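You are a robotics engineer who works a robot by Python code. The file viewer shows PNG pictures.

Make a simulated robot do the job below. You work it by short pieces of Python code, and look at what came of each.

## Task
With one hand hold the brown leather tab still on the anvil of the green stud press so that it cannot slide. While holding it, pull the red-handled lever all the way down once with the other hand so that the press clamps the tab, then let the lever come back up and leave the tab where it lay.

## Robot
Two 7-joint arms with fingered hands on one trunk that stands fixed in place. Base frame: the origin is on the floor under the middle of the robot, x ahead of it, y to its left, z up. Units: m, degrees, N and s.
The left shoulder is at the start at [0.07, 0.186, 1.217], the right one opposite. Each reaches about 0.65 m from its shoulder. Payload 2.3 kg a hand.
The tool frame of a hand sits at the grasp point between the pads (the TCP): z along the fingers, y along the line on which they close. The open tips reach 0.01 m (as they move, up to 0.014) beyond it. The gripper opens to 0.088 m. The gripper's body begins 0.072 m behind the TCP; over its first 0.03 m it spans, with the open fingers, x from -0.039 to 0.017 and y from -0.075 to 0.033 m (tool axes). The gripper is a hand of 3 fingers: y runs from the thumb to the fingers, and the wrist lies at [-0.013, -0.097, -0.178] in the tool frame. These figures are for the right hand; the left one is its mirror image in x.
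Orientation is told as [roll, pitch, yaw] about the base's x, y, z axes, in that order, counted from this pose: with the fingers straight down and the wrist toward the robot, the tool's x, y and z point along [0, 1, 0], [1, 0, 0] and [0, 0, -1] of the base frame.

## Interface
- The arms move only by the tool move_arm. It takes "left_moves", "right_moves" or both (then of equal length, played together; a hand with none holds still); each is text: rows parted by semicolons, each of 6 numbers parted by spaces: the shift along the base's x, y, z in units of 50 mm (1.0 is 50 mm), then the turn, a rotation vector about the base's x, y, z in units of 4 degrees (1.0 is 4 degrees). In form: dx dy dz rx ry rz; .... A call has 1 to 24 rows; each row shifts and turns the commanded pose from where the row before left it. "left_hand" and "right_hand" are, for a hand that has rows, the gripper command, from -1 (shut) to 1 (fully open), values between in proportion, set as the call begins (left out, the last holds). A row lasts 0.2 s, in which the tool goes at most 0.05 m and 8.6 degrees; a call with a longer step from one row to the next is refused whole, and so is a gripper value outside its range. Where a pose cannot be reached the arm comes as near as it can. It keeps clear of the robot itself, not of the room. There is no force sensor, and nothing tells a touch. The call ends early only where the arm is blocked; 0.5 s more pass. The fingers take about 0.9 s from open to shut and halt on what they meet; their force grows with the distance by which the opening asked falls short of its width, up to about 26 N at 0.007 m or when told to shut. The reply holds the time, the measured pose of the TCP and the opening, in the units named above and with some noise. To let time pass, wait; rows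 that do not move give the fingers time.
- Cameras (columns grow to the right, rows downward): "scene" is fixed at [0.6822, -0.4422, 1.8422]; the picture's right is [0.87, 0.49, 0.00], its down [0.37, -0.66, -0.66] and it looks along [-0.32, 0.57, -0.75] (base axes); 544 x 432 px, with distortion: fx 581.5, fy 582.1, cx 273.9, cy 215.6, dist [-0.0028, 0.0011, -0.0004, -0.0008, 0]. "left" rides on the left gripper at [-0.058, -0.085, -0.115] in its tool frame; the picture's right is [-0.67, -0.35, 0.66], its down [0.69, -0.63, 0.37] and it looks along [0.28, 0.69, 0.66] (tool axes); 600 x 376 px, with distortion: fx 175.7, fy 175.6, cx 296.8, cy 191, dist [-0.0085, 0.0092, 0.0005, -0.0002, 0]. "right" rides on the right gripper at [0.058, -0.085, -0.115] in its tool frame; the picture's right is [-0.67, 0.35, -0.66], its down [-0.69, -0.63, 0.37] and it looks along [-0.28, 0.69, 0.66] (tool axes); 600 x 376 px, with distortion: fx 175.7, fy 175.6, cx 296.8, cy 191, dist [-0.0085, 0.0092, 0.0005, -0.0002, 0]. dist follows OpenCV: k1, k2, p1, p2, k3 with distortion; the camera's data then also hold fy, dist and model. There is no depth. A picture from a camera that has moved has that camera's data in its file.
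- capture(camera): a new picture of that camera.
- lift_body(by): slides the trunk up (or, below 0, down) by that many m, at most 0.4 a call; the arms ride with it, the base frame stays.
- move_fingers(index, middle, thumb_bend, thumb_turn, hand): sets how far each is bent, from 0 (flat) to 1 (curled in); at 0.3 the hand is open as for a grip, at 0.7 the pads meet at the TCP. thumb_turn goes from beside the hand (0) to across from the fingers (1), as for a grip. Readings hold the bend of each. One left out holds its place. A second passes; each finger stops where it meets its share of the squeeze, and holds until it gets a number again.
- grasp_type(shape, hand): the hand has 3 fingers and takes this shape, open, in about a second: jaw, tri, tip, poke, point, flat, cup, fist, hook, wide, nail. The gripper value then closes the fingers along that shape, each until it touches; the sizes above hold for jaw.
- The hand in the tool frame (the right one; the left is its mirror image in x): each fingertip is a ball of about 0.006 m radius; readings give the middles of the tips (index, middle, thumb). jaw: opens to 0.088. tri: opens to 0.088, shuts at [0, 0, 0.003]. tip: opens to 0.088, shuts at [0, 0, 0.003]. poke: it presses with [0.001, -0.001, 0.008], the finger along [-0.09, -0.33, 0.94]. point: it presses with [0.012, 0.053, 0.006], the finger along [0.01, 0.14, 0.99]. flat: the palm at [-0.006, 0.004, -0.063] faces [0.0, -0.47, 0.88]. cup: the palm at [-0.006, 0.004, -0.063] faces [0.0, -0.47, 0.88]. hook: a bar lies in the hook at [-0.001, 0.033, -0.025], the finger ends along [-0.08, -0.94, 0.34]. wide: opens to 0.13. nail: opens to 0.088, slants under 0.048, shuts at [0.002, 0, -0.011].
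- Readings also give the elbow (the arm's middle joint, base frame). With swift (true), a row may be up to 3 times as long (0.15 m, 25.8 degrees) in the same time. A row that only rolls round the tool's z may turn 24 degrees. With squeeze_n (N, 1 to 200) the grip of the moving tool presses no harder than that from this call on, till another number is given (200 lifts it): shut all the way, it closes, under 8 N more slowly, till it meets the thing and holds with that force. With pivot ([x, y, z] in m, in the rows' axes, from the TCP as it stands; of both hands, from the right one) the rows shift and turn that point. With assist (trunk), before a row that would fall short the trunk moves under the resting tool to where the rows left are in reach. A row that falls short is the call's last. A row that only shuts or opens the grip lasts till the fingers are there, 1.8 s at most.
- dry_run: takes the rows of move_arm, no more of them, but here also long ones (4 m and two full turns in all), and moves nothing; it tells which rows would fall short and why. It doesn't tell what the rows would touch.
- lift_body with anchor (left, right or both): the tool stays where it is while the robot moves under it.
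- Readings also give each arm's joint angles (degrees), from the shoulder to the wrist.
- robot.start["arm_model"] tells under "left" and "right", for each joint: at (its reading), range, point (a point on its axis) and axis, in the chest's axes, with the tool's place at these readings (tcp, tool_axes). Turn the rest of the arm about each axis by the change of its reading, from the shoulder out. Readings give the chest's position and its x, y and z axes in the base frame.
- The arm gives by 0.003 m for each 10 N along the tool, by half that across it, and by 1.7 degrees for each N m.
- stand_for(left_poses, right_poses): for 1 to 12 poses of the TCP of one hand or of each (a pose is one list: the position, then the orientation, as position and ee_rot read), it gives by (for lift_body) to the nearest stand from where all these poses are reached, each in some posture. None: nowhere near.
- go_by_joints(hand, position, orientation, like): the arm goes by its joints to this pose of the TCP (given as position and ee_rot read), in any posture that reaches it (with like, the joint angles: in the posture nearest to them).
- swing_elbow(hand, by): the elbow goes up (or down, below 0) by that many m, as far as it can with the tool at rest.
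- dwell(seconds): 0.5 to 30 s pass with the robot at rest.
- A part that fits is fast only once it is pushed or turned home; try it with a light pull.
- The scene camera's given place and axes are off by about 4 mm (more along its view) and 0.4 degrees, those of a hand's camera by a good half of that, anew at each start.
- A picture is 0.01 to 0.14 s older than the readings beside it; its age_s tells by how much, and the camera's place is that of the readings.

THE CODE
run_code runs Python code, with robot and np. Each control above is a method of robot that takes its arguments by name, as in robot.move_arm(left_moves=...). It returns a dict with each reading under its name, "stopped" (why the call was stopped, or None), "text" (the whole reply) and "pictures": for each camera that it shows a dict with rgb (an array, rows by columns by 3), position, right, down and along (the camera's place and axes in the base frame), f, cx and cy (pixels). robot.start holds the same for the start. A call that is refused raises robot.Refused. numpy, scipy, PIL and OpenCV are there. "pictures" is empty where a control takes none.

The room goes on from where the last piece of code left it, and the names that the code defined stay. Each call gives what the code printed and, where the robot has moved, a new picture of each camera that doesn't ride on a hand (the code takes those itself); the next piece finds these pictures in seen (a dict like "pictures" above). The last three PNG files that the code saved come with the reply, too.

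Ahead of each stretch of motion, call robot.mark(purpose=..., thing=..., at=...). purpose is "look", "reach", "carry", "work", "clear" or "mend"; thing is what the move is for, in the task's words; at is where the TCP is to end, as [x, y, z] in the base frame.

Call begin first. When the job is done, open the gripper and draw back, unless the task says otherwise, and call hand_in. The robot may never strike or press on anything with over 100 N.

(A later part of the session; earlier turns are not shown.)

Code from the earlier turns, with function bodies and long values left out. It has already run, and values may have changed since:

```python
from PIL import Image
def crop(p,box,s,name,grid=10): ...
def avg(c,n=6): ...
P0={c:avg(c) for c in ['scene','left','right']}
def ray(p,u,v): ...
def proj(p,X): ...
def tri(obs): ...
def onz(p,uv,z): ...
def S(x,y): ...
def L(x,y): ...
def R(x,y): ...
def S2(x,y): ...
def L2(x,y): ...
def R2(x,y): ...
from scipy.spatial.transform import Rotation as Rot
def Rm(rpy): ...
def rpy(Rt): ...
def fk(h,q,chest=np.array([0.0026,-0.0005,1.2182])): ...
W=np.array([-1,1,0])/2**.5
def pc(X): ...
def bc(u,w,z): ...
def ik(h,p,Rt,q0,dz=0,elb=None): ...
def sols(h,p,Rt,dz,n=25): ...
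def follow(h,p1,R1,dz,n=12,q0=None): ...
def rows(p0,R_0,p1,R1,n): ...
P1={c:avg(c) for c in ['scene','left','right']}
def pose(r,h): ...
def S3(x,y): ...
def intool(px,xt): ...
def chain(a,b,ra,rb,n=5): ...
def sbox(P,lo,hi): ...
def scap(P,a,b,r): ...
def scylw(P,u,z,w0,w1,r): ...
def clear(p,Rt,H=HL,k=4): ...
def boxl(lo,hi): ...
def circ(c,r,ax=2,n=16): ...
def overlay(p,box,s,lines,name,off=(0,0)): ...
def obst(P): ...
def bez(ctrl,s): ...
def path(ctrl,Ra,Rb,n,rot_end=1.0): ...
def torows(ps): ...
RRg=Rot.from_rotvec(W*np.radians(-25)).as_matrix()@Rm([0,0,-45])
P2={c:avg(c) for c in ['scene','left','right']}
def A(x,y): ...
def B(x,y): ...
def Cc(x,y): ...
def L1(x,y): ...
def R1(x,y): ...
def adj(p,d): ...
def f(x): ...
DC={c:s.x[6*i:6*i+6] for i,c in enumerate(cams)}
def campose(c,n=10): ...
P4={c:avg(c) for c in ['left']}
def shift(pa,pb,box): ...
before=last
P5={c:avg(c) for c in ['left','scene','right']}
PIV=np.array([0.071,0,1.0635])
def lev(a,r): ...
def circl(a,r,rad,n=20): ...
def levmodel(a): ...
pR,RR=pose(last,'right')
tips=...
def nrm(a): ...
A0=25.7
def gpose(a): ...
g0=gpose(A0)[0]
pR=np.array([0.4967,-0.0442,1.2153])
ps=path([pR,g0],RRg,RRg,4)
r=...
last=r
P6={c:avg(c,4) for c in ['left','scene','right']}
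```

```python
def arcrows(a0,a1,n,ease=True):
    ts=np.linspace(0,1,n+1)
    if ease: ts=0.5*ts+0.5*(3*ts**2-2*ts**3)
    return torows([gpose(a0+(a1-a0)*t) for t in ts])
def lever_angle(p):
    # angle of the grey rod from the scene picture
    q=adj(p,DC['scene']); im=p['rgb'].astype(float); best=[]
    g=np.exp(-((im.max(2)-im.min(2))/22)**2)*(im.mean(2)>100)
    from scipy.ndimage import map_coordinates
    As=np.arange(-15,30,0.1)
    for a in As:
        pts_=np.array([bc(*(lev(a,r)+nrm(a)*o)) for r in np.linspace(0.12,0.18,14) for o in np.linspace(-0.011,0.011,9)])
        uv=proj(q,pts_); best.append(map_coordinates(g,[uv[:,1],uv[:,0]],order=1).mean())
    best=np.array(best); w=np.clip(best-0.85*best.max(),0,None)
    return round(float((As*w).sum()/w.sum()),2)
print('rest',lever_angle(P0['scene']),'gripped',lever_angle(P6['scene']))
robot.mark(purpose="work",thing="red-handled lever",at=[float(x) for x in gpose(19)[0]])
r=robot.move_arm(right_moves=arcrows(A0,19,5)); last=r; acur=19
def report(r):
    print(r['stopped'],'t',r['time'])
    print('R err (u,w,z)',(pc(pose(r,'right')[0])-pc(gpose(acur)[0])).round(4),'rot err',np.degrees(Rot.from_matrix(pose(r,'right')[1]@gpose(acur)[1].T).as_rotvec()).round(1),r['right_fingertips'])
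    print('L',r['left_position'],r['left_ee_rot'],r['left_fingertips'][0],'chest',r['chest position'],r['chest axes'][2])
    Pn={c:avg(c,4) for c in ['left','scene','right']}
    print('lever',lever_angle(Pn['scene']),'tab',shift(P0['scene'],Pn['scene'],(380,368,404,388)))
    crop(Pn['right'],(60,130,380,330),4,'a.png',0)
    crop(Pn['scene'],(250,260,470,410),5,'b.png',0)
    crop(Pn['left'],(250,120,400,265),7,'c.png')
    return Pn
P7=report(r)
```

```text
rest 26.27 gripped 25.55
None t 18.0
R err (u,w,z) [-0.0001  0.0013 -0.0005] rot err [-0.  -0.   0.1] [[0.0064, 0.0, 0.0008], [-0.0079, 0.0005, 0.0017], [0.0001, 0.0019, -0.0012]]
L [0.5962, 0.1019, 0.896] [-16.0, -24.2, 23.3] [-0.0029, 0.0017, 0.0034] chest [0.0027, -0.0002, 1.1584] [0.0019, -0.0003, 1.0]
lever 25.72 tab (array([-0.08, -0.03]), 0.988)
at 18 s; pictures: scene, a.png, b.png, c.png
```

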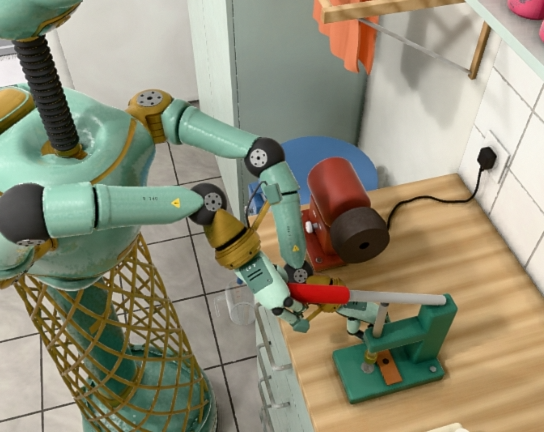

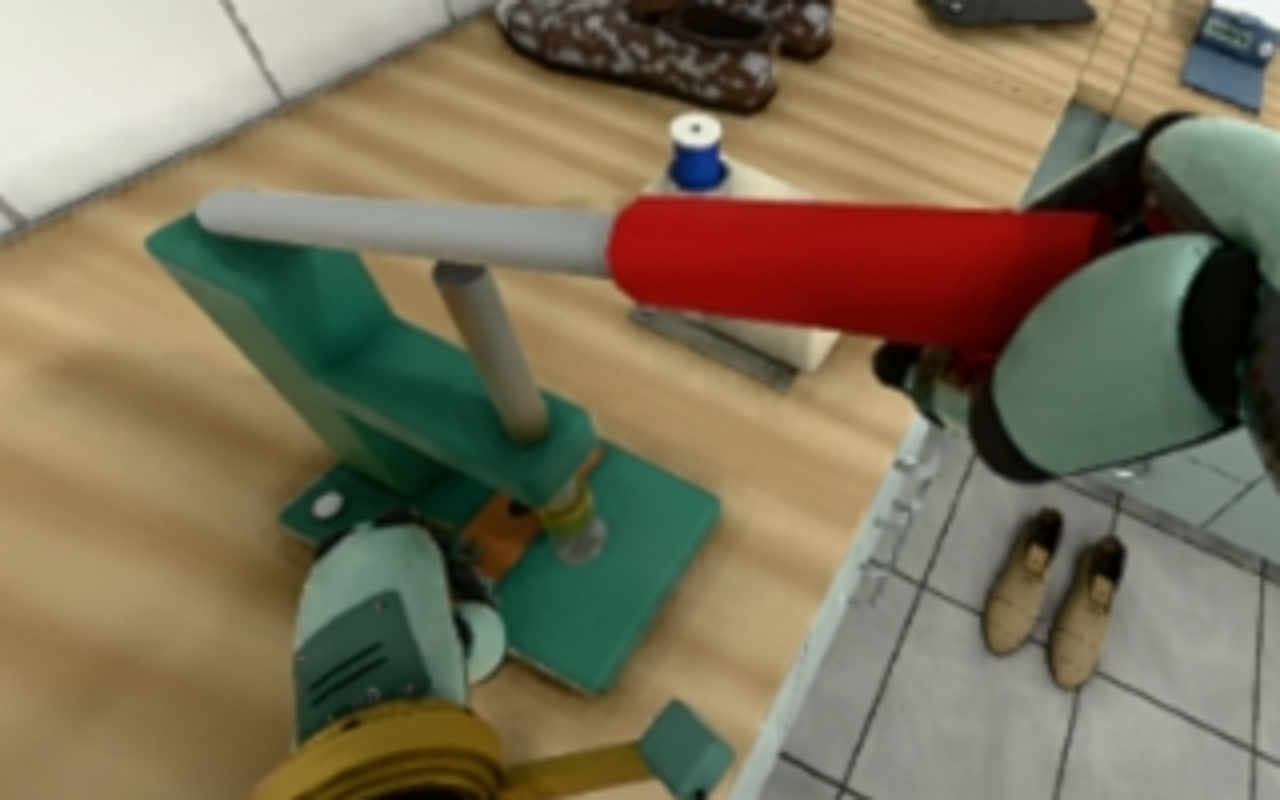

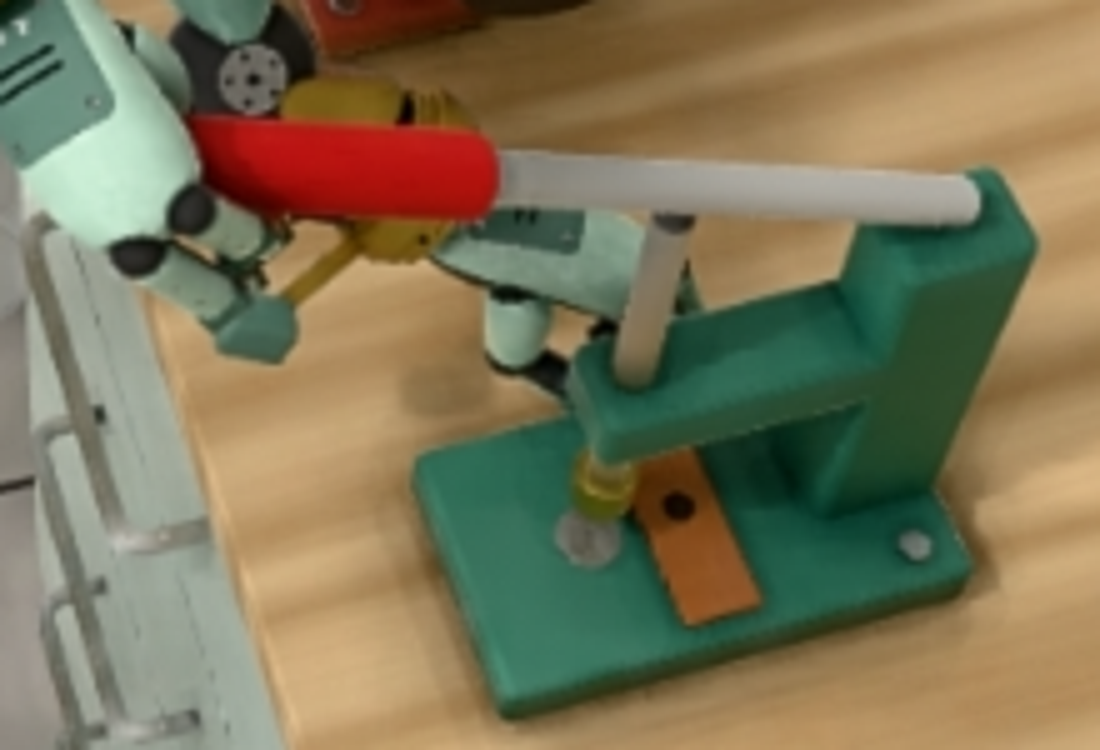

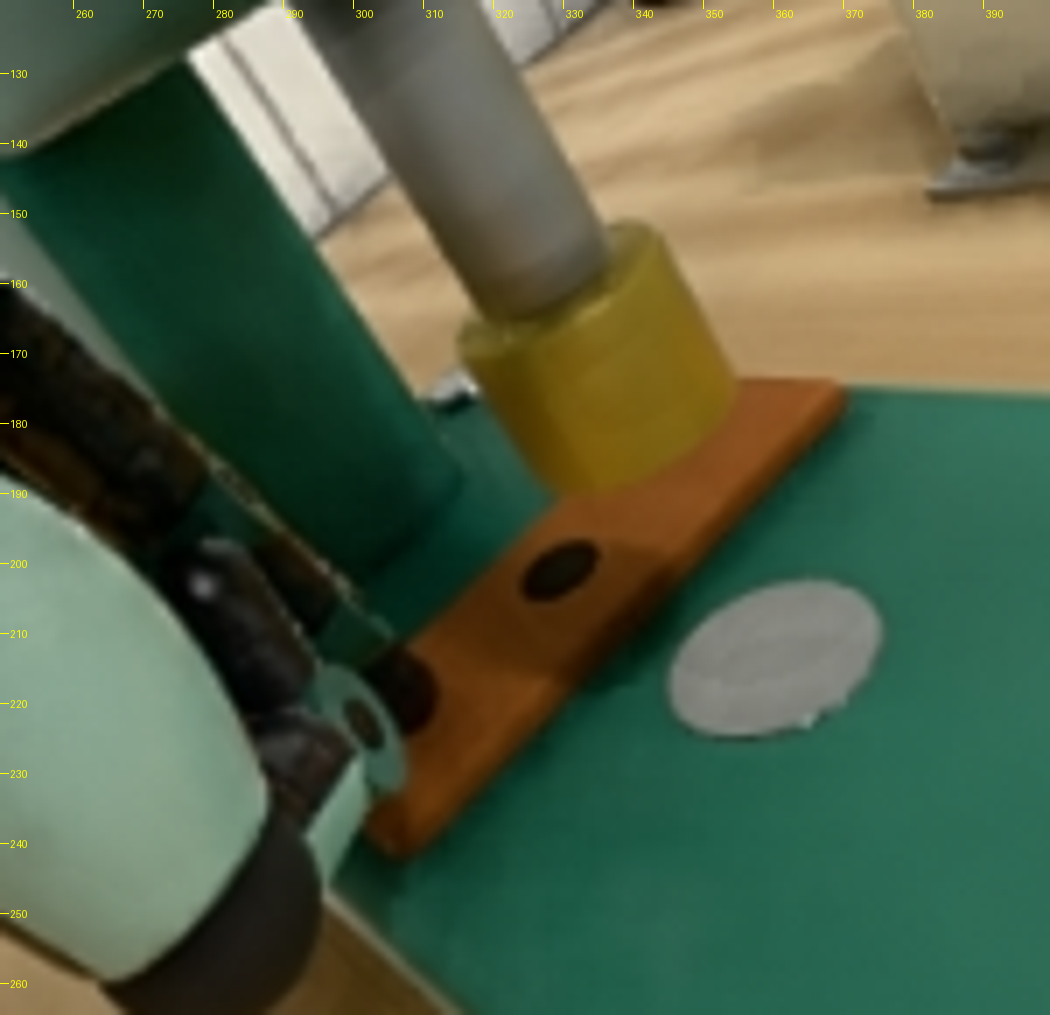

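```python
print(last['text'])
print('no grip',lever_angle(P5['scene']))
for nm,Pn in (('P5',P5),('P6',P6),('P7',P7)): print(nm,'collar',shift(P2['scene'],Pn['scene'],(338,291,362,300)),'brass',shift(P2['scene'],Pn['scene'],(362,348,378,366)))
pR,RR=pose(last,'right')
for rr in (0.29,0.27,0.25,0.23): print(rr,(RR.T@(bc(*lev(25.9,rr))-pR)).round(4))
crop(P7['scene'],(210,220,360,340),8,'a.png')
crop(P7['right'],(250,120,450,270),6,'b.png')
crop(P1['right'],(250,120,450,300),6,'c.png')
```

```text
time: 18.0
left_position: [0.5962, 0.1019, 0.896]
left_ee_rot: [-16.0, -24.2, 23.3]
left_opening: 0.0
left_shape: poke
left_bend: [0.7, 0.93, 1.0, 1.0]
left_fingertips: [[-0.0029, 0.0017, 0.0034], [0.0081, -0.0024, -0.0394], [-0.0051, -0.0028, -0.0345]]
left_joint angles: [91.3, 7.4, 40.8, 65.6, -153.7, -47.6, 140.9]
left_elbow: [0.2961, 0.2001, 1.1465]
right_position: [0.4986, -0.0396, 1.1425]
right_ee_rot: [31.7, 0.0, -44.9]
right_opening: 0.0
right_shape: jaw
right_bend: [0.72, 0.72, 0.72, 1.0]
right_fingertips: [[0.0064, 0.0, 0.0008], [-0.0079, 0.0005, 0.0017], [0.0001, 0.0019, -0.0012]]
right_joint angles: [145.9, 6.5, 46.6, 90.6, -80.5, -55.3, 129.8]
right_elbow: [0.2116, -0.1963, 1.3362]
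right joints allow a turn about the tool's z of: [60.0, -160.0]
trunk travel left (down, up): [-0.715, 0.125]
chest position: [0.0027, -0.0002, 1.1584]
chest axes: [[1.0, -0.0001, -0.0019], [0.0001, 1.0, 0.0003], [0.0019, -0.0003, 1.0]]
no grip 25.43
P5 collar (array([-0.01, -0.04]), 1.0) brass (array([-0.04, -0.02]), 0.967)
P6 collar (array([-0.05,  0.14]), 0.997) brass (array([-0.04, -0.03]), 0.967)
P7 collar (array([0.18, 0.13]), 0.997) brass (array([-0.11,  0.05]), 0.935)
0.29 [ 0.0049  0.0012 -0.053 ]
0.27 [ 0.0156  0.0013 -0.0361]
0.25 [ 0.0263  0.0013 -0.0192]
0.23 [ 0.037   0.0013 -0.0024]
at 18 s; pictures: a.png, b.png, c.png
```

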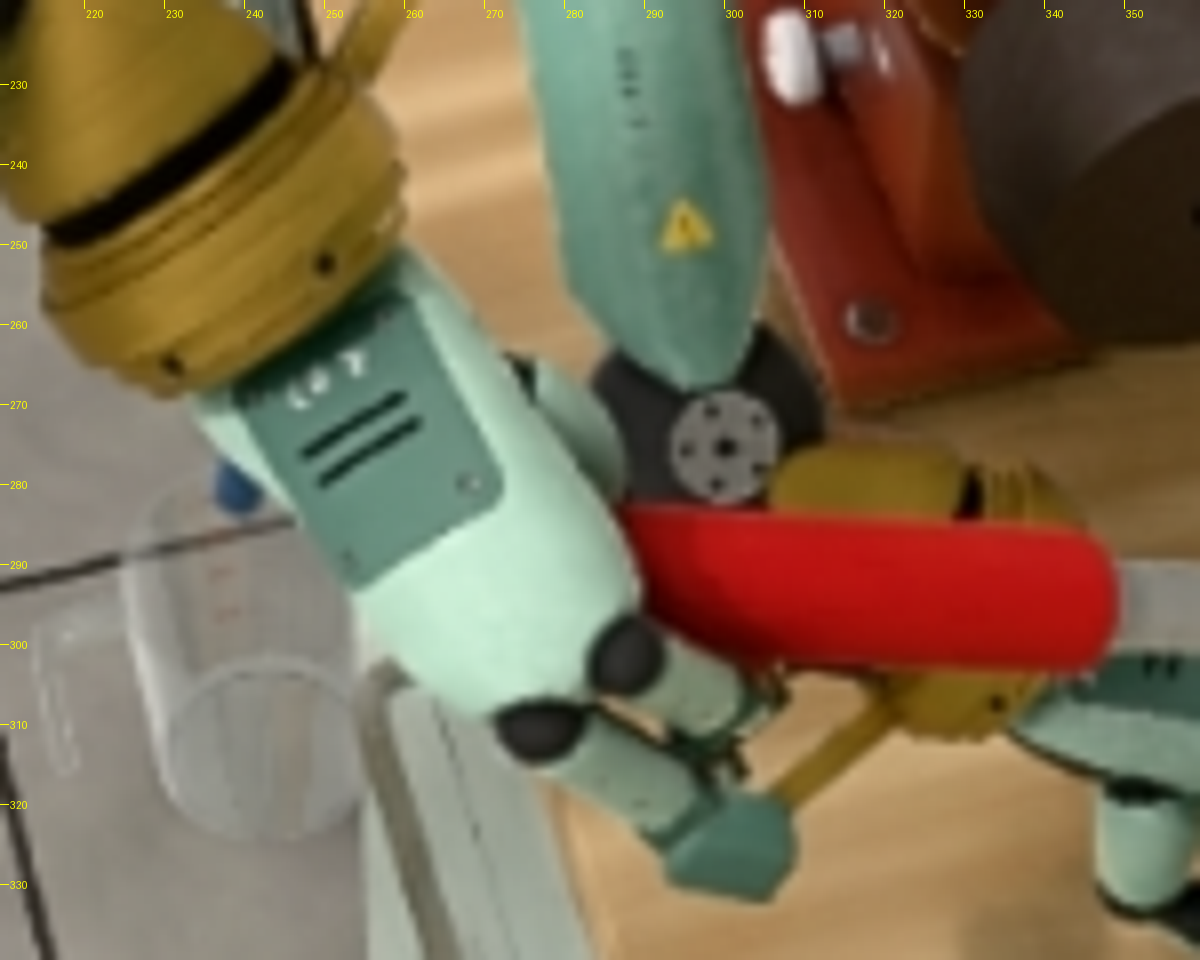

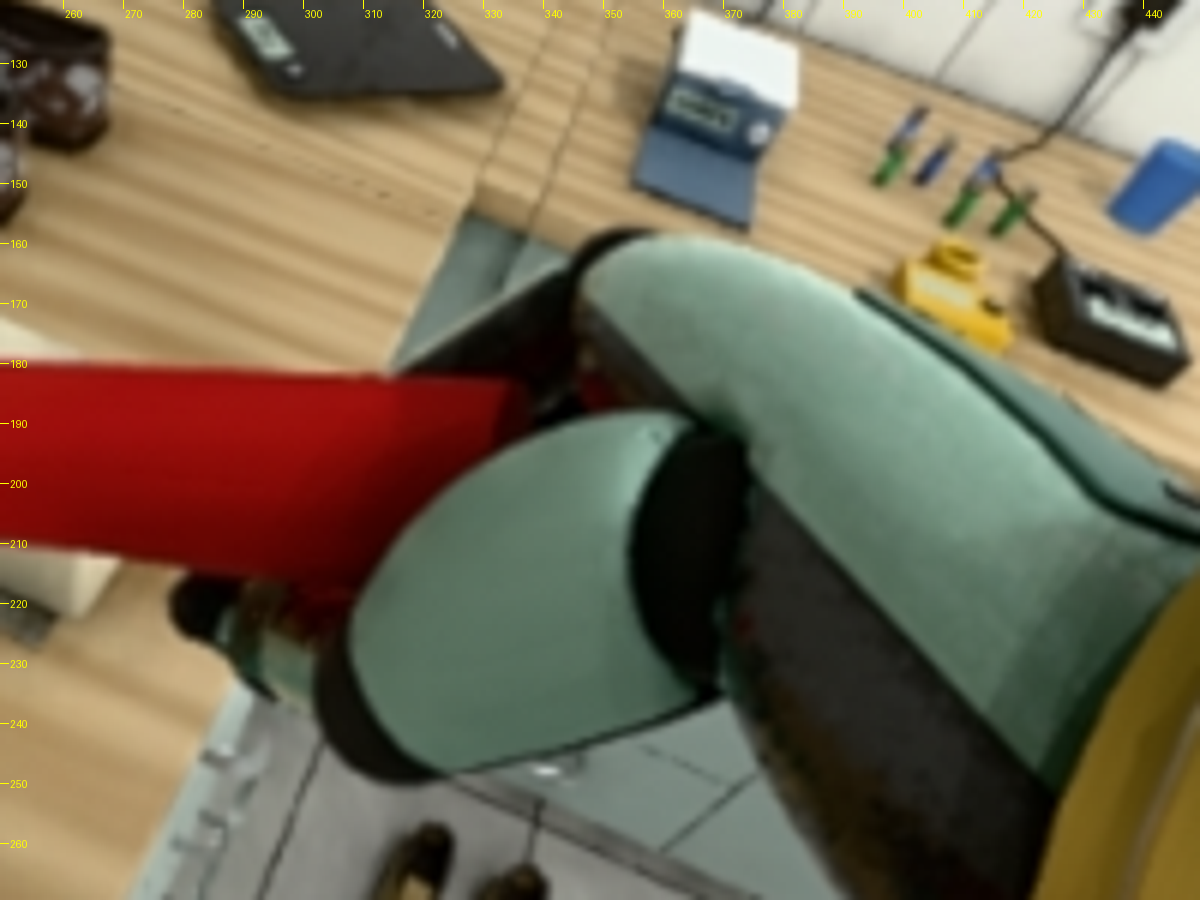

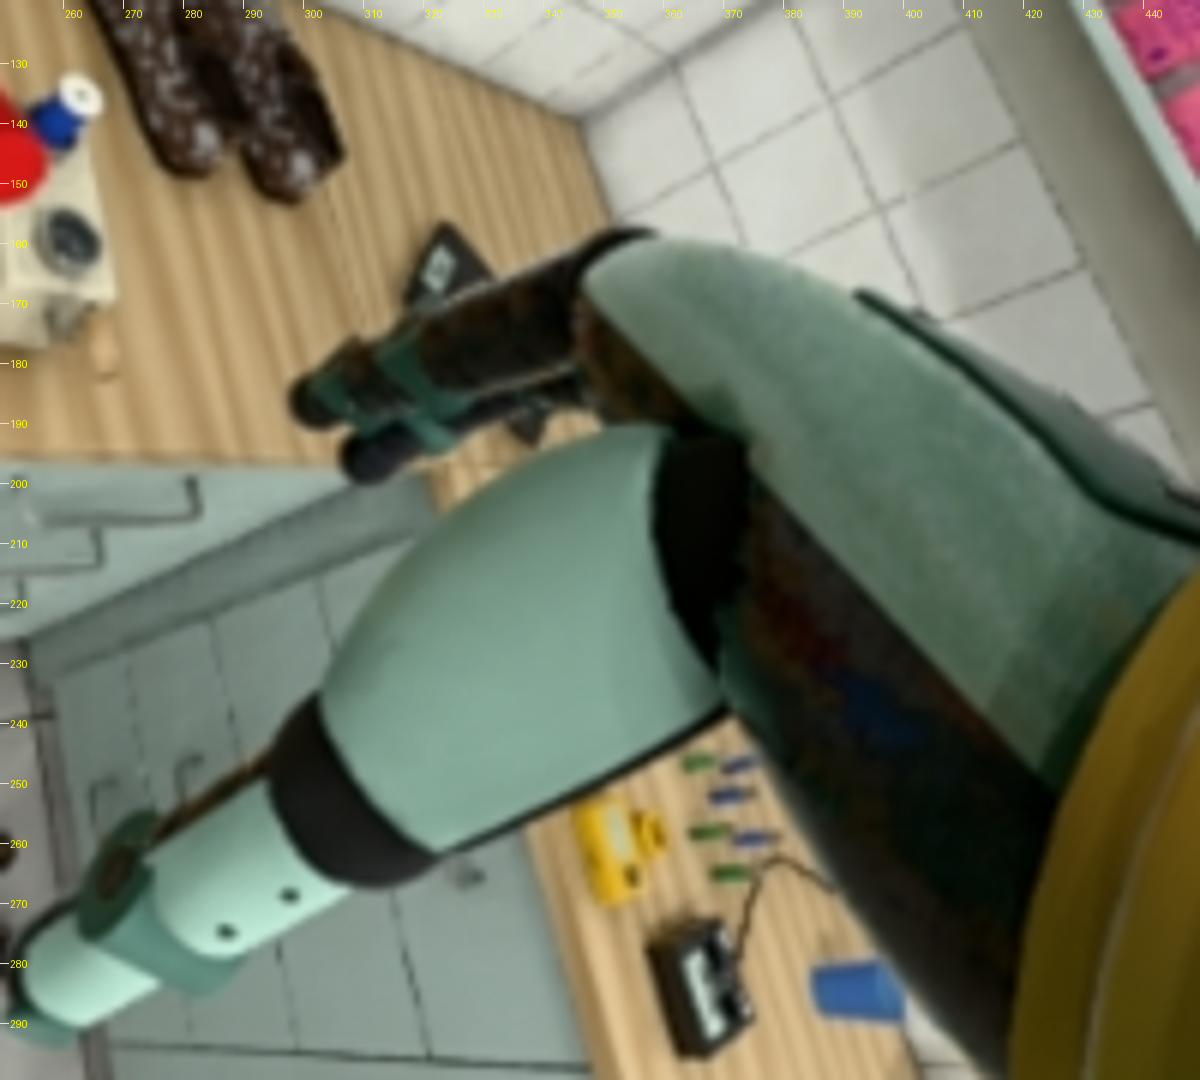

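```python
A0=25.9
CT=np.array([-0.020,-0.002,-0.064])   # palm contact, tool axes
def Rtilt(t): return Rot.from_rotvec(W*np.radians(-t)).as_matrix()@Rm([0,0,-45])
def ppose(a,t0=12,k=0.6,gap=0.0,rc=0.265):
    Rt=Rtilt(t0+k*(A0-a)); c=bc(*(lev(a,rc)+nrm(a)*(0.0125+gap)))
    return c-Rt@CT,Rt
pR,RR=pose(last,'right')
for t0 in (15,10,5,0):
    p1,R1_=ppose(A0,t0,gap=0.006)
    q,pp,e=ik('right',p1,R1_,np.array(last['right_joint angles']),-0.06)
    ps=path([pR,pR+[0.005,0.005,0.02],p1],RR,R1_,6)+[ppose(a,t0) for a in np.linspace(A0,0,8)]
    print(t0,p1.round(3),q.round(0),pp[5].round(3),robot.dry_run(right_moves=torows(ps))['text'].split('\n')[0])
t0=10
p1,R1_=ppose(A0,t0,gap=0.006)
ps=path([pR,pR+[0.005,0.005,0.02],p1],RR,R1_,6)
for p,Rt in ps:
    print('rim',(Rt.T@(bc(*(lev(A0,0.29)+nrm(A0)*0.0125))-p)).round(3),'top.265',(Rt.T@(bc(*(lev(A0,0.265)+nrm(A0)*0.0125))-p)).round(3),'axis.24',(Rt.T@(bc(*lev(A0,0.24))-p)).round(3),pc(p).round(3))
```

```text
15 [ 0.531 -0.012  1.139] [125. -15.  52.  36. -71. -80.  93.] [0.421 0.016 1.308] every row is in reach
10 [ 0.528 -0.015  1.136] [117. -23.  56.  13. -76. -88.  79.] [0.428 0.023 1.309] every row is in reach
5 [ 0.524 -0.019  1.134] [114. -23.  75.  12. -97. -93.  76.] [0.428 0.025 1.307] right hand would fall short: row 6 (row 6: the arm is stretched; short by 0.005 m and 2.0 degrees; another posture of the arm reaches the last pose; with assist the robot looks for a place from which the rows are in reach)
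0 [ 0.52  -0.023  1.132] [ 112.  -23.   89.   12. -113.  -97.   74.] [0.427 0.028 1.304] right hand would fall short: row 6 (row 6: joint 2 at its end (1 is at the shoulder); short by 0.008 m and 4.0 degrees; another posture of the arm reaches the last pose; with assist the robot looks for a place from which the rows are in reach)
rim [ 0.015  0.001 -0.06 ] top.265 [ 0.029  0.001 -0.039] axis.24 [ 0.032  0.001 -0.011] [-1.660e-01  1.000e-03  1.142e+00]
rim [ 0.009  0.001 -0.058] top.265 [ 0.023  0.001 -0.037] axis.24 [ 0.027  0.001 -0.01 ] [-1.640e-01  1.000e-03  1.147e+00]
rim [-0.     0.001 -0.057] top.265 [ 0.015  0.001 -0.037] axis.24 [ 0.021  0.001 -0.01 ] [-1.60e-01  1.00e-03  1.15e+00]
rim [-0.011  0.    -0.058] top.265 [ 0.006  0.    -0.04 ] axis.24 [ 0.014  0.    -0.013] [-0.153  0.     1.151]
rim [-0.023 -0.    -0.063] top.265 [-0.005 -0.    -0.046] axis.24 [ 0.005 -0.    -0.02 ] [-0.145 -0.     1.148]
rim [-0.035 -0.001 -0.069] top.265 [-0.015 -0.001 -0.053] axis.24 [-0.003 -0.001 -0.028] [-1.360e-01 -1.000e-03  1.142e+00]
rim [-0.044 -0.002 -0.074] top.265 [-0.024 -0.002 -0.059] axis.24 [-0.011 -0.002 -0.034] [-0.128 -0.002  1.136]
at 18 s; pictures: scene
```

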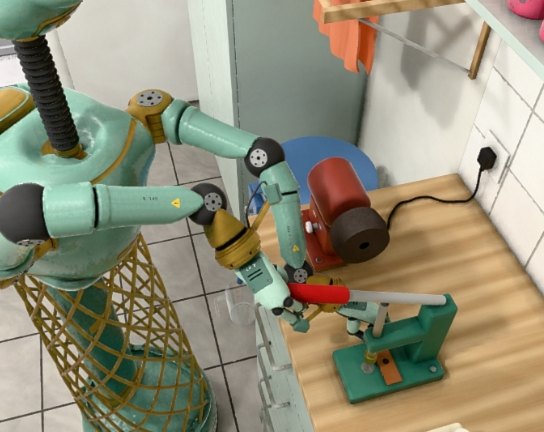

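```python
T0=17; KK=0.3; RC=0.268
def pp_(a,gap=0.0): return ppose(a,T0,KK,gap,RC)
p1,R1_=pp_(A0,0.004)
ps=path([pR,pR+[0.008,0.008,0.024],p1],RR,R1_,7)
for p,Rt in ps:
    print('rim',(Rt.T@(bc(*(lev(A0,0.29)+nrm(A0)*0.0125))-p)).round(3),'top',(Rt.T@(bc(*(lev(A0,RC)+nrm(A0)*0.0125))-p)).round(3))
d=robot.dry_run(right_moves=torows(ps+[pp_(a) for a in np.linspace(A0,0,8)]))['text']; print(d)
if d.startswith('every row'):
    robot.mark(purpose="mend",thing="red-handled lever",at=[float(x) for x in p1])
    r=robot.move_arm(right_moves=torows(ps),right_hand=0.1); last=r
    print(r['text'])
def report(r,want):
    print(r['stopped'],'t',r['time'])
    print('R err (u,w,z)',(pc(pose(r,'right')[0])-pc(want[0])).round(4),'rot err',np.degrees(Rot.from_matrix(pose(r,'right')[1]@want[1].T).as_rotvec()).round(1),r['right_fingertips'])
    print('L',r['left_position'],r['left_ee_rot'],r['left_fingertips'][0],'chest',r['chest position'],r['chest axes'][2])
    Pn={c:avg(c,4) for c in ['left','scene','right']}
    print('lever',lever_angle(Pn['scene']),'tab',shift(P0['scene'],Pn['scene'],(380,368,404,388)))
    crop(Pn['right'],(80,100,420,330),4,'a.png',0)
    crop(Pn['scene'],(240,240,470,410),5,'b.png',0)
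    crop(Pn['left'],(250,120,400,265),7,'c.png')
    return Pn
P8=report(r,(p1,R1_))
```

```text
rim [ 0.015  0.001 -0.06 ] top [ 0.027  0.001 -0.041]
rim [ 0.01   0.001 -0.058] top [ 0.022  0.001 -0.039]
rim [ 0.002  0.001 -0.056] top [ 0.015  0.001 -0.038]
rim [-0.007  0.001 -0.056] top [ 0.007  0.001 -0.039]
rim [-0.016  0.    -0.059] top [-0.002  0.    -0.043]
rim [-0.025 -0.001 -0.064] top [-0.01  -0.001 -0.048]
rim [-0.033 -0.001 -0.071] top [-0.017 -0.001 -0.055]
rim [-0.039 -0.002 -0.076] top [-0.023 -0.002 -0.061]
every row is in reach
right fingertips at the last pose, as now bent (base frame): [[0.514, -0.029, 1.029], [0.506, -0.038, 1.022], [0.511, -0.034, 1.028]]
time: 19.9
left_position: [0.5965, 0.1018, 0.8956]
left_ee_rot: [-16.0, -24.2, 23.3]
left_opening: 0.0
left_shape: poke
left_bend: [0.68, 0.93, 1.0, 1.0]
left_fingertips: [[-0.001, 0.0035, 0.0025], [0.0081, -0.0024, -0.0394], [-0.0051, -0.0028, -0.0345]]
left_joint angles: [91.4, 7.5, 40.7, 66.1, -153.9, -47.9, 141.2]
left_elbow: [0.3003, 0.2014, 1.1427]
right_position: [0.5305, -0.0128, 1.1396]
right_ee_rot: [17.0, -0.2, -45.4]
right_opening: 0.048
right_shape: jaw
right_bend: [0.48, 0.48, 0.48, 1.0]
right_fingertips: [[0.0055, 0.0298, 0.002], [-0.0094, 0.03, 0.0029], [-0.0001, -0.0301, 0.0024]]
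right_joint angles: [130.1, -11.2, 49.5, 47.2, -68.2, -75.0, 99.2]
right_elbow: [0.2496, -0.1256, 1.2876]
right joints allow a turn about the tool's z of: [10.0, -120.0]
trunk travel left (down, up): [-0.715, 0.125]
chest position: [0.0049, 0.0009, 1.1576]
chest axes: [[1.0, 0.0, -0.0036], [0.0, 1.0, -0.0002], [0.0036, 0.0002, 1.0]]
None t 19.9
R err (u,w,z) [ 0.0004 -0.0003 -0.0004] rot err [-0.1 -0.1 -0.4] [[0.0055, 0.0298, 0.002], [-0.0094, 0.03, 0.0029], [-0.0001, -0.0301, 0.0024]]
L [0.5965, 0.1018, 0.8956] [-16.0, -24.2, 23.3] [-0.001, 0.0035, 0.0025] chest [0.0049, 0.0009, 1.1576] [0.0036, 0.0002, 1.0]
lever 25.45 tab (array([ 1.52, -0.01]), 0.973)
at 20 s; pictures: scene, a.png, b.png, c.png
```

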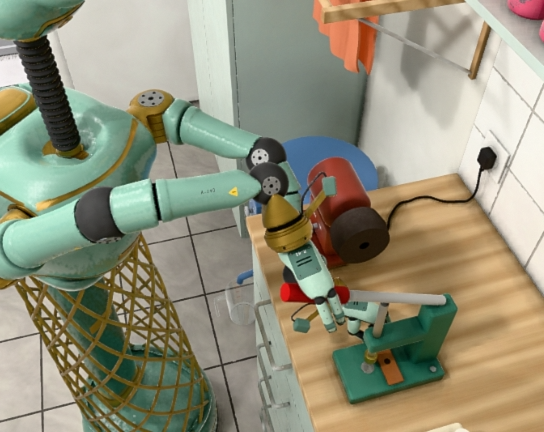

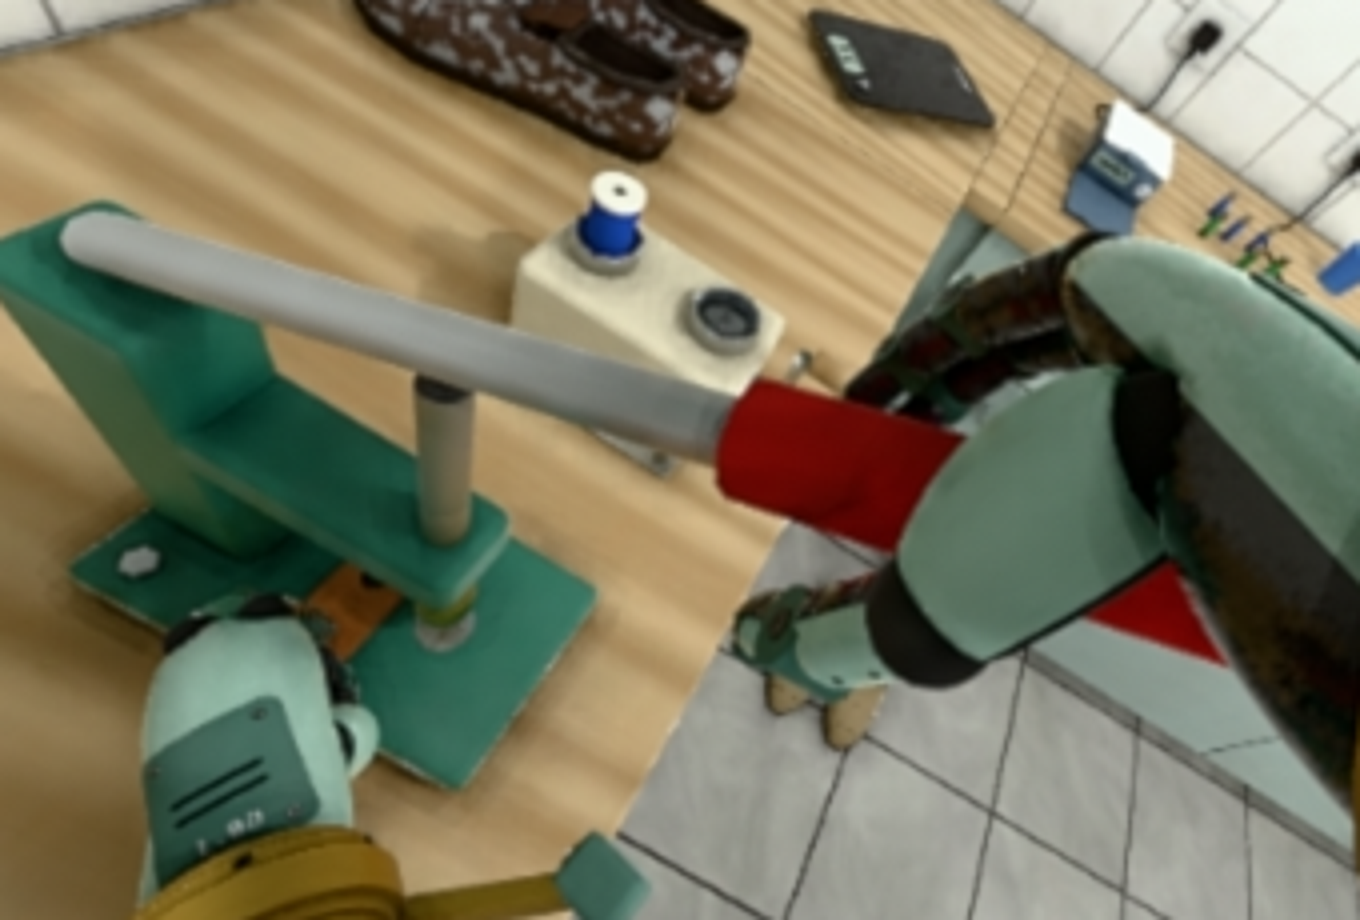

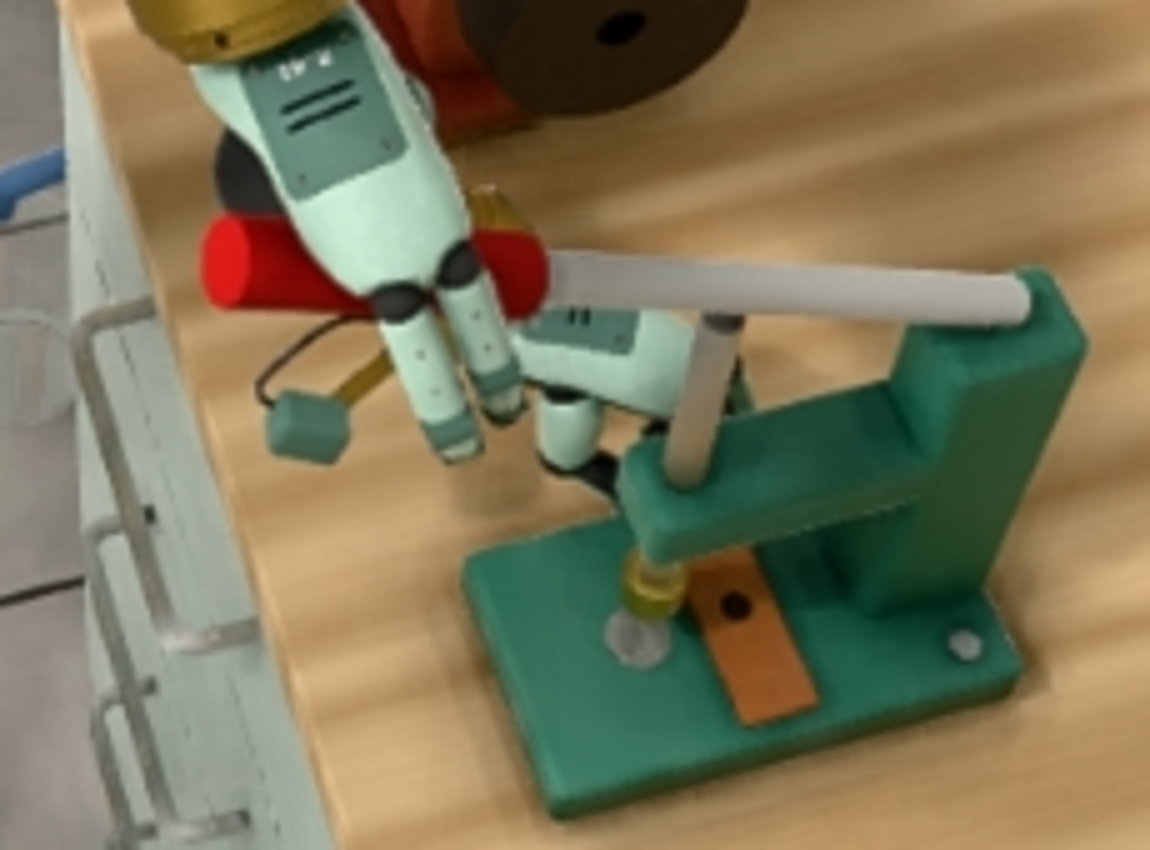

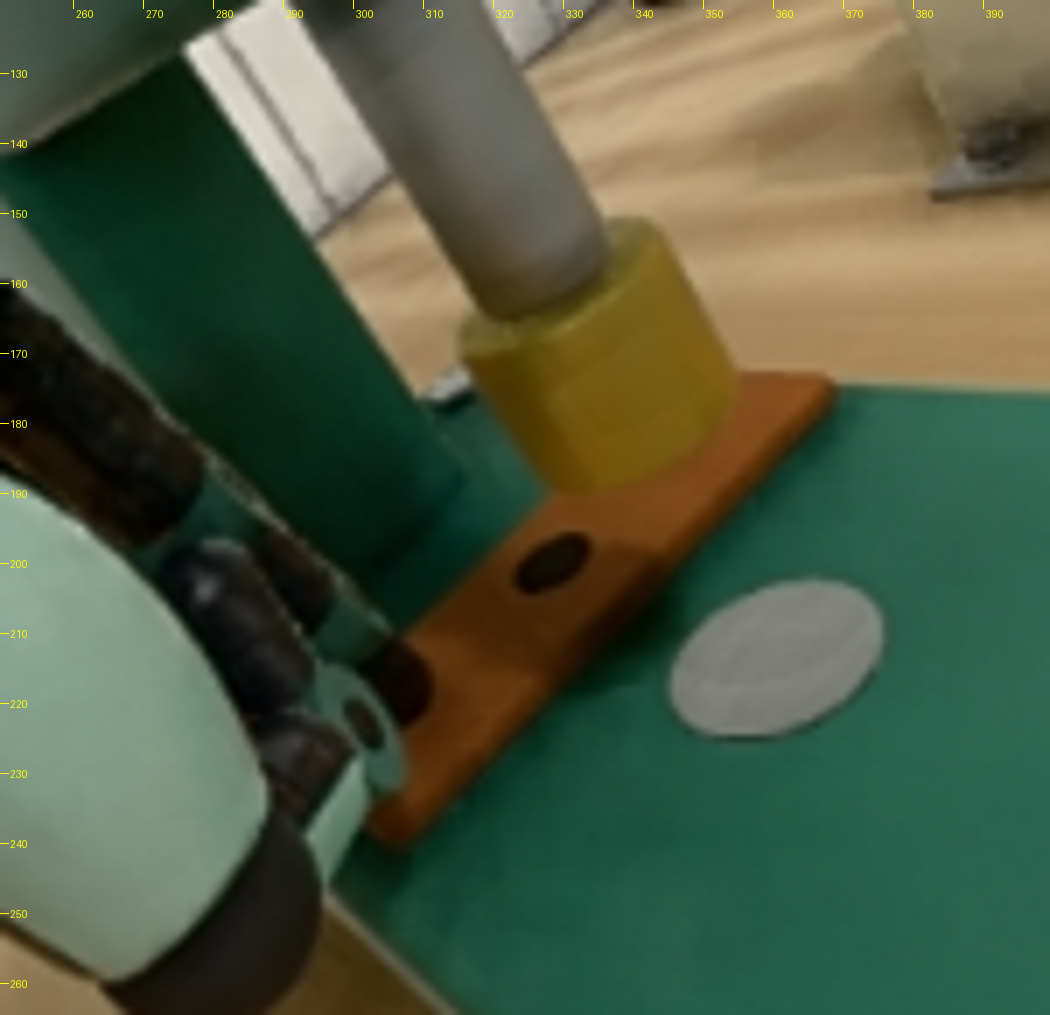

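```python
def prow(a0,a1,n,g0=0.0,g1=0.0):
    ts=np.linspace(0,1,n+1); ts=0.5*ts+0.5*(3*ts**2-2*ts**3)
    return torows([pp_(a0+(a1-a0)*t,g0+(g1-g0)*t) for t in ts])
robot.mark(purpose="work",thing="red-handled lever",at=[float(x) for x in pp_(20)[0]])
r=robot.move_arm(right_moves=prow(A0,20,11,0.004,0.0),right_hand=-0.4); last=r; acur=20
P9=report(r,pp_(acur))
```

```text
None t 22.8
R err (u,w,z) [-0.      0.0002  0.0014] rot err [ 0.  -0.  -0.3] [[0.0046, 0.0188, 0.0032], [-0.0091, 0.0183, 0.0023], [0.0002, -0.0185, 0.0036]]
L [0.5967, 0.1019, 0.8956] [-16.0, -24.2, 23.3] [-0.001, 0.0035, 0.0025] chest [0.005, 0.0008, 1.1573] [0.0038, 0.0001, 1.0]
lever 21.82 tab (array([1.51, 0.05]), 0.958)
at 23 s; pictures: scene, a.png, b.png, c.png
```

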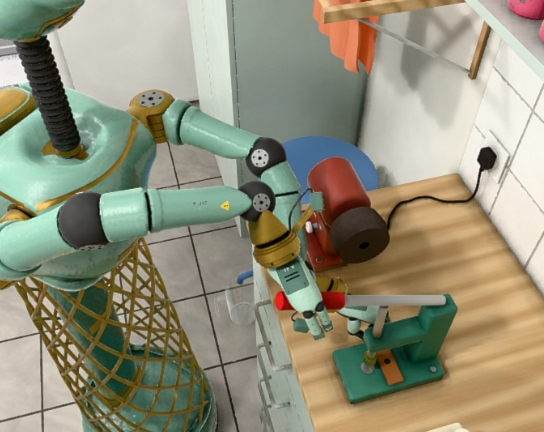

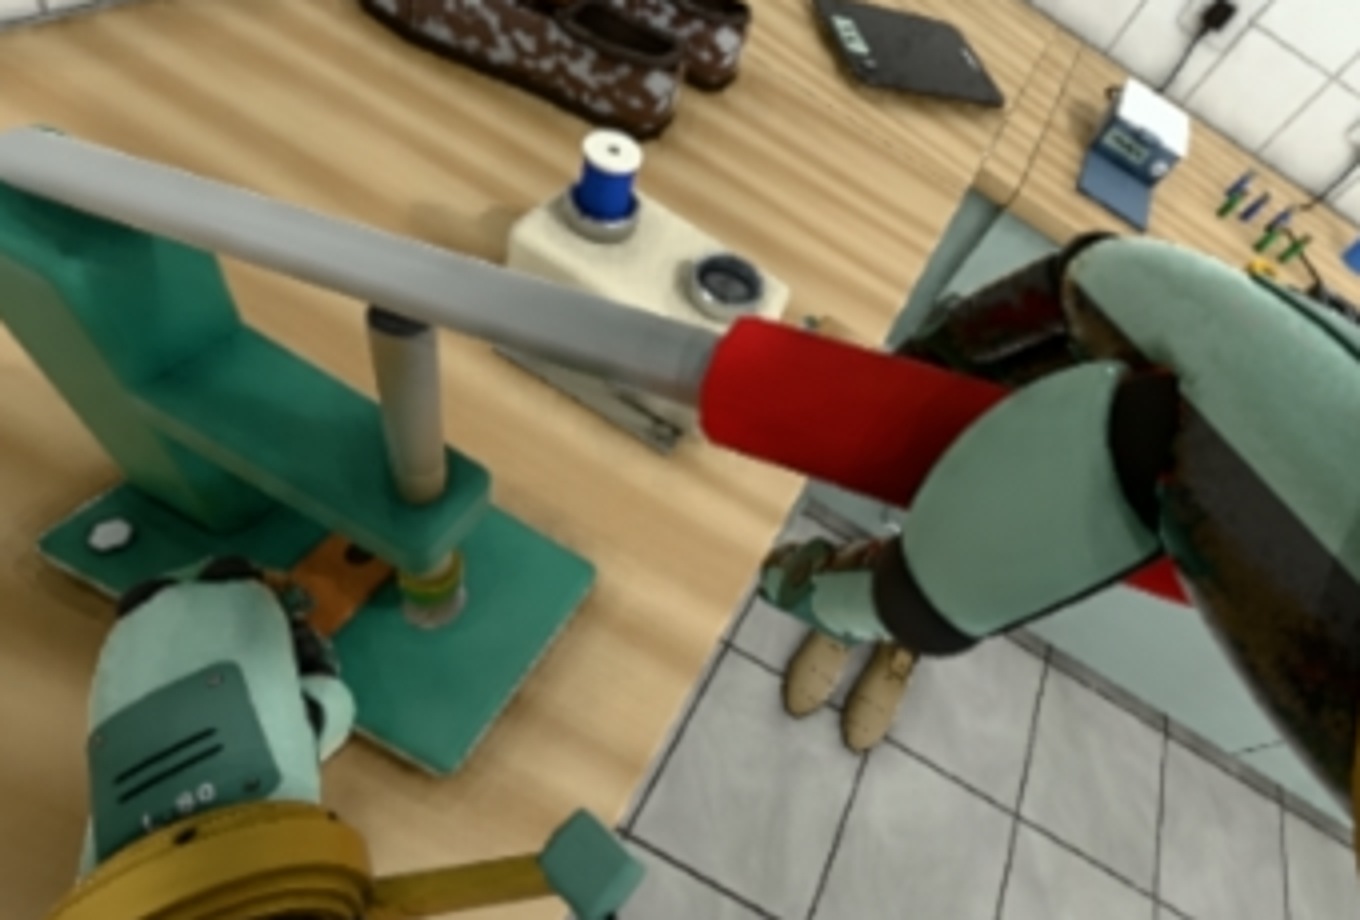

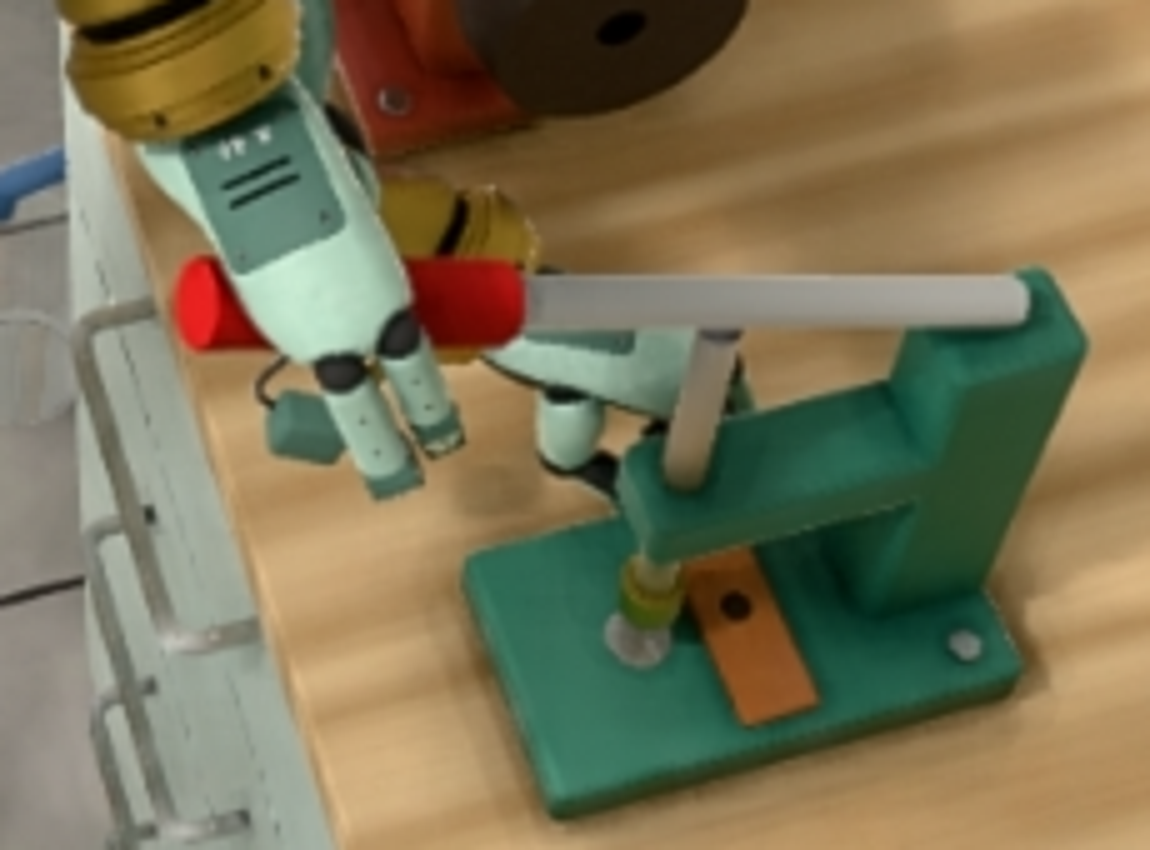

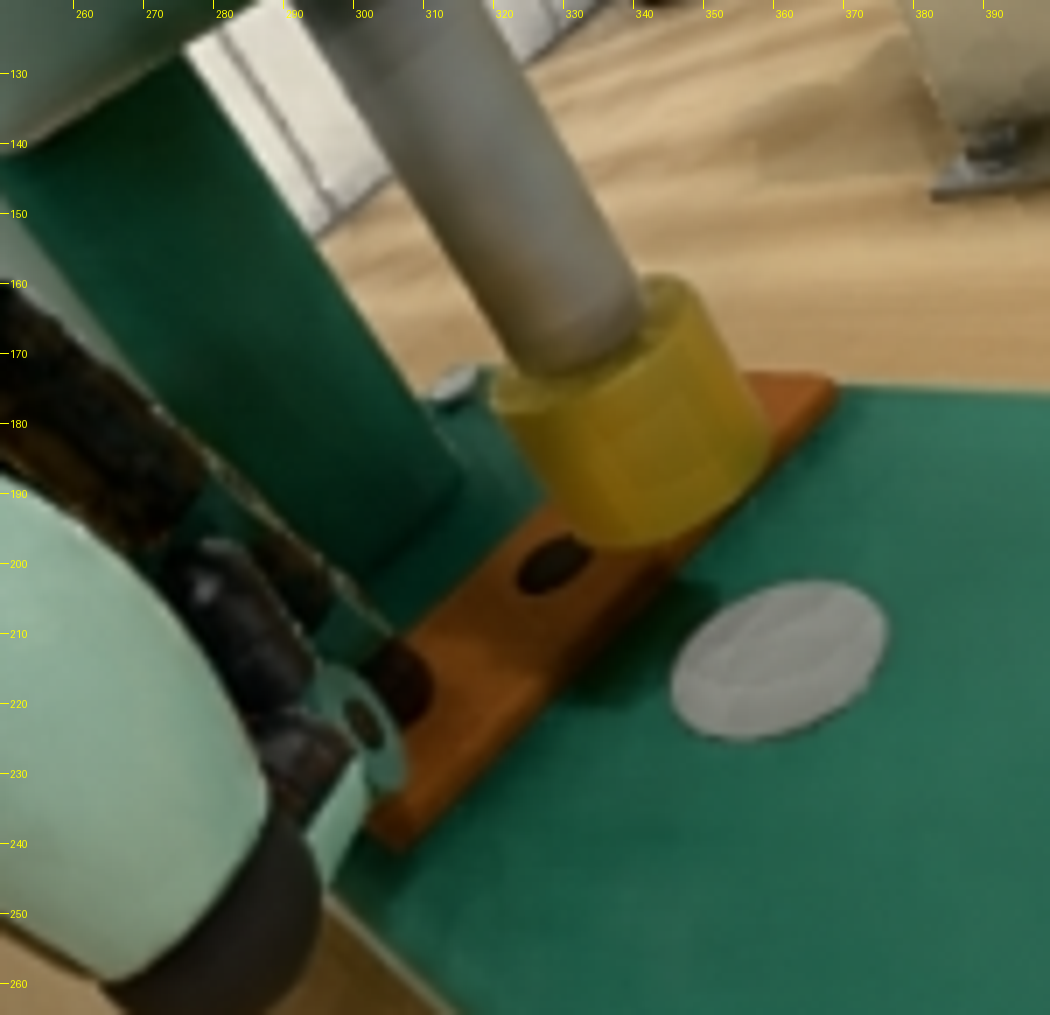

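```python
robot.mark(purpose="work",thing="red-handled lever",at=[float(x) for x in pp_(12.5)[0]])
r=robot.move_arm(right_moves=prow(20,12.5,12)); last=r; acur=12.5
P10=report(r,pp_(acur))
```

```text
None t 25.4
R err (u,w,z) [-0.0015 -0.0013  0.0001] rot err [-0.3  0.3  0. ] [[0.0046, 0.0188, 0.0032], [-0.0091, 0.0183, 0.0023], [0.0002, -0.0185, 0.0036]]
L [0.5967, 0.102, 0.8956] [-16.0, -24.2, 23.3] [-0.001, 0.0035, 0.0025] chest [0.0049, 0.0007, 1.1573] [0.0036, 0.0001, 1.0]
lever 15.4 tab (array([1.95, 0.34]), 0.695)
at 25 s; pictures: scene, a.png, b.png, c.png
```

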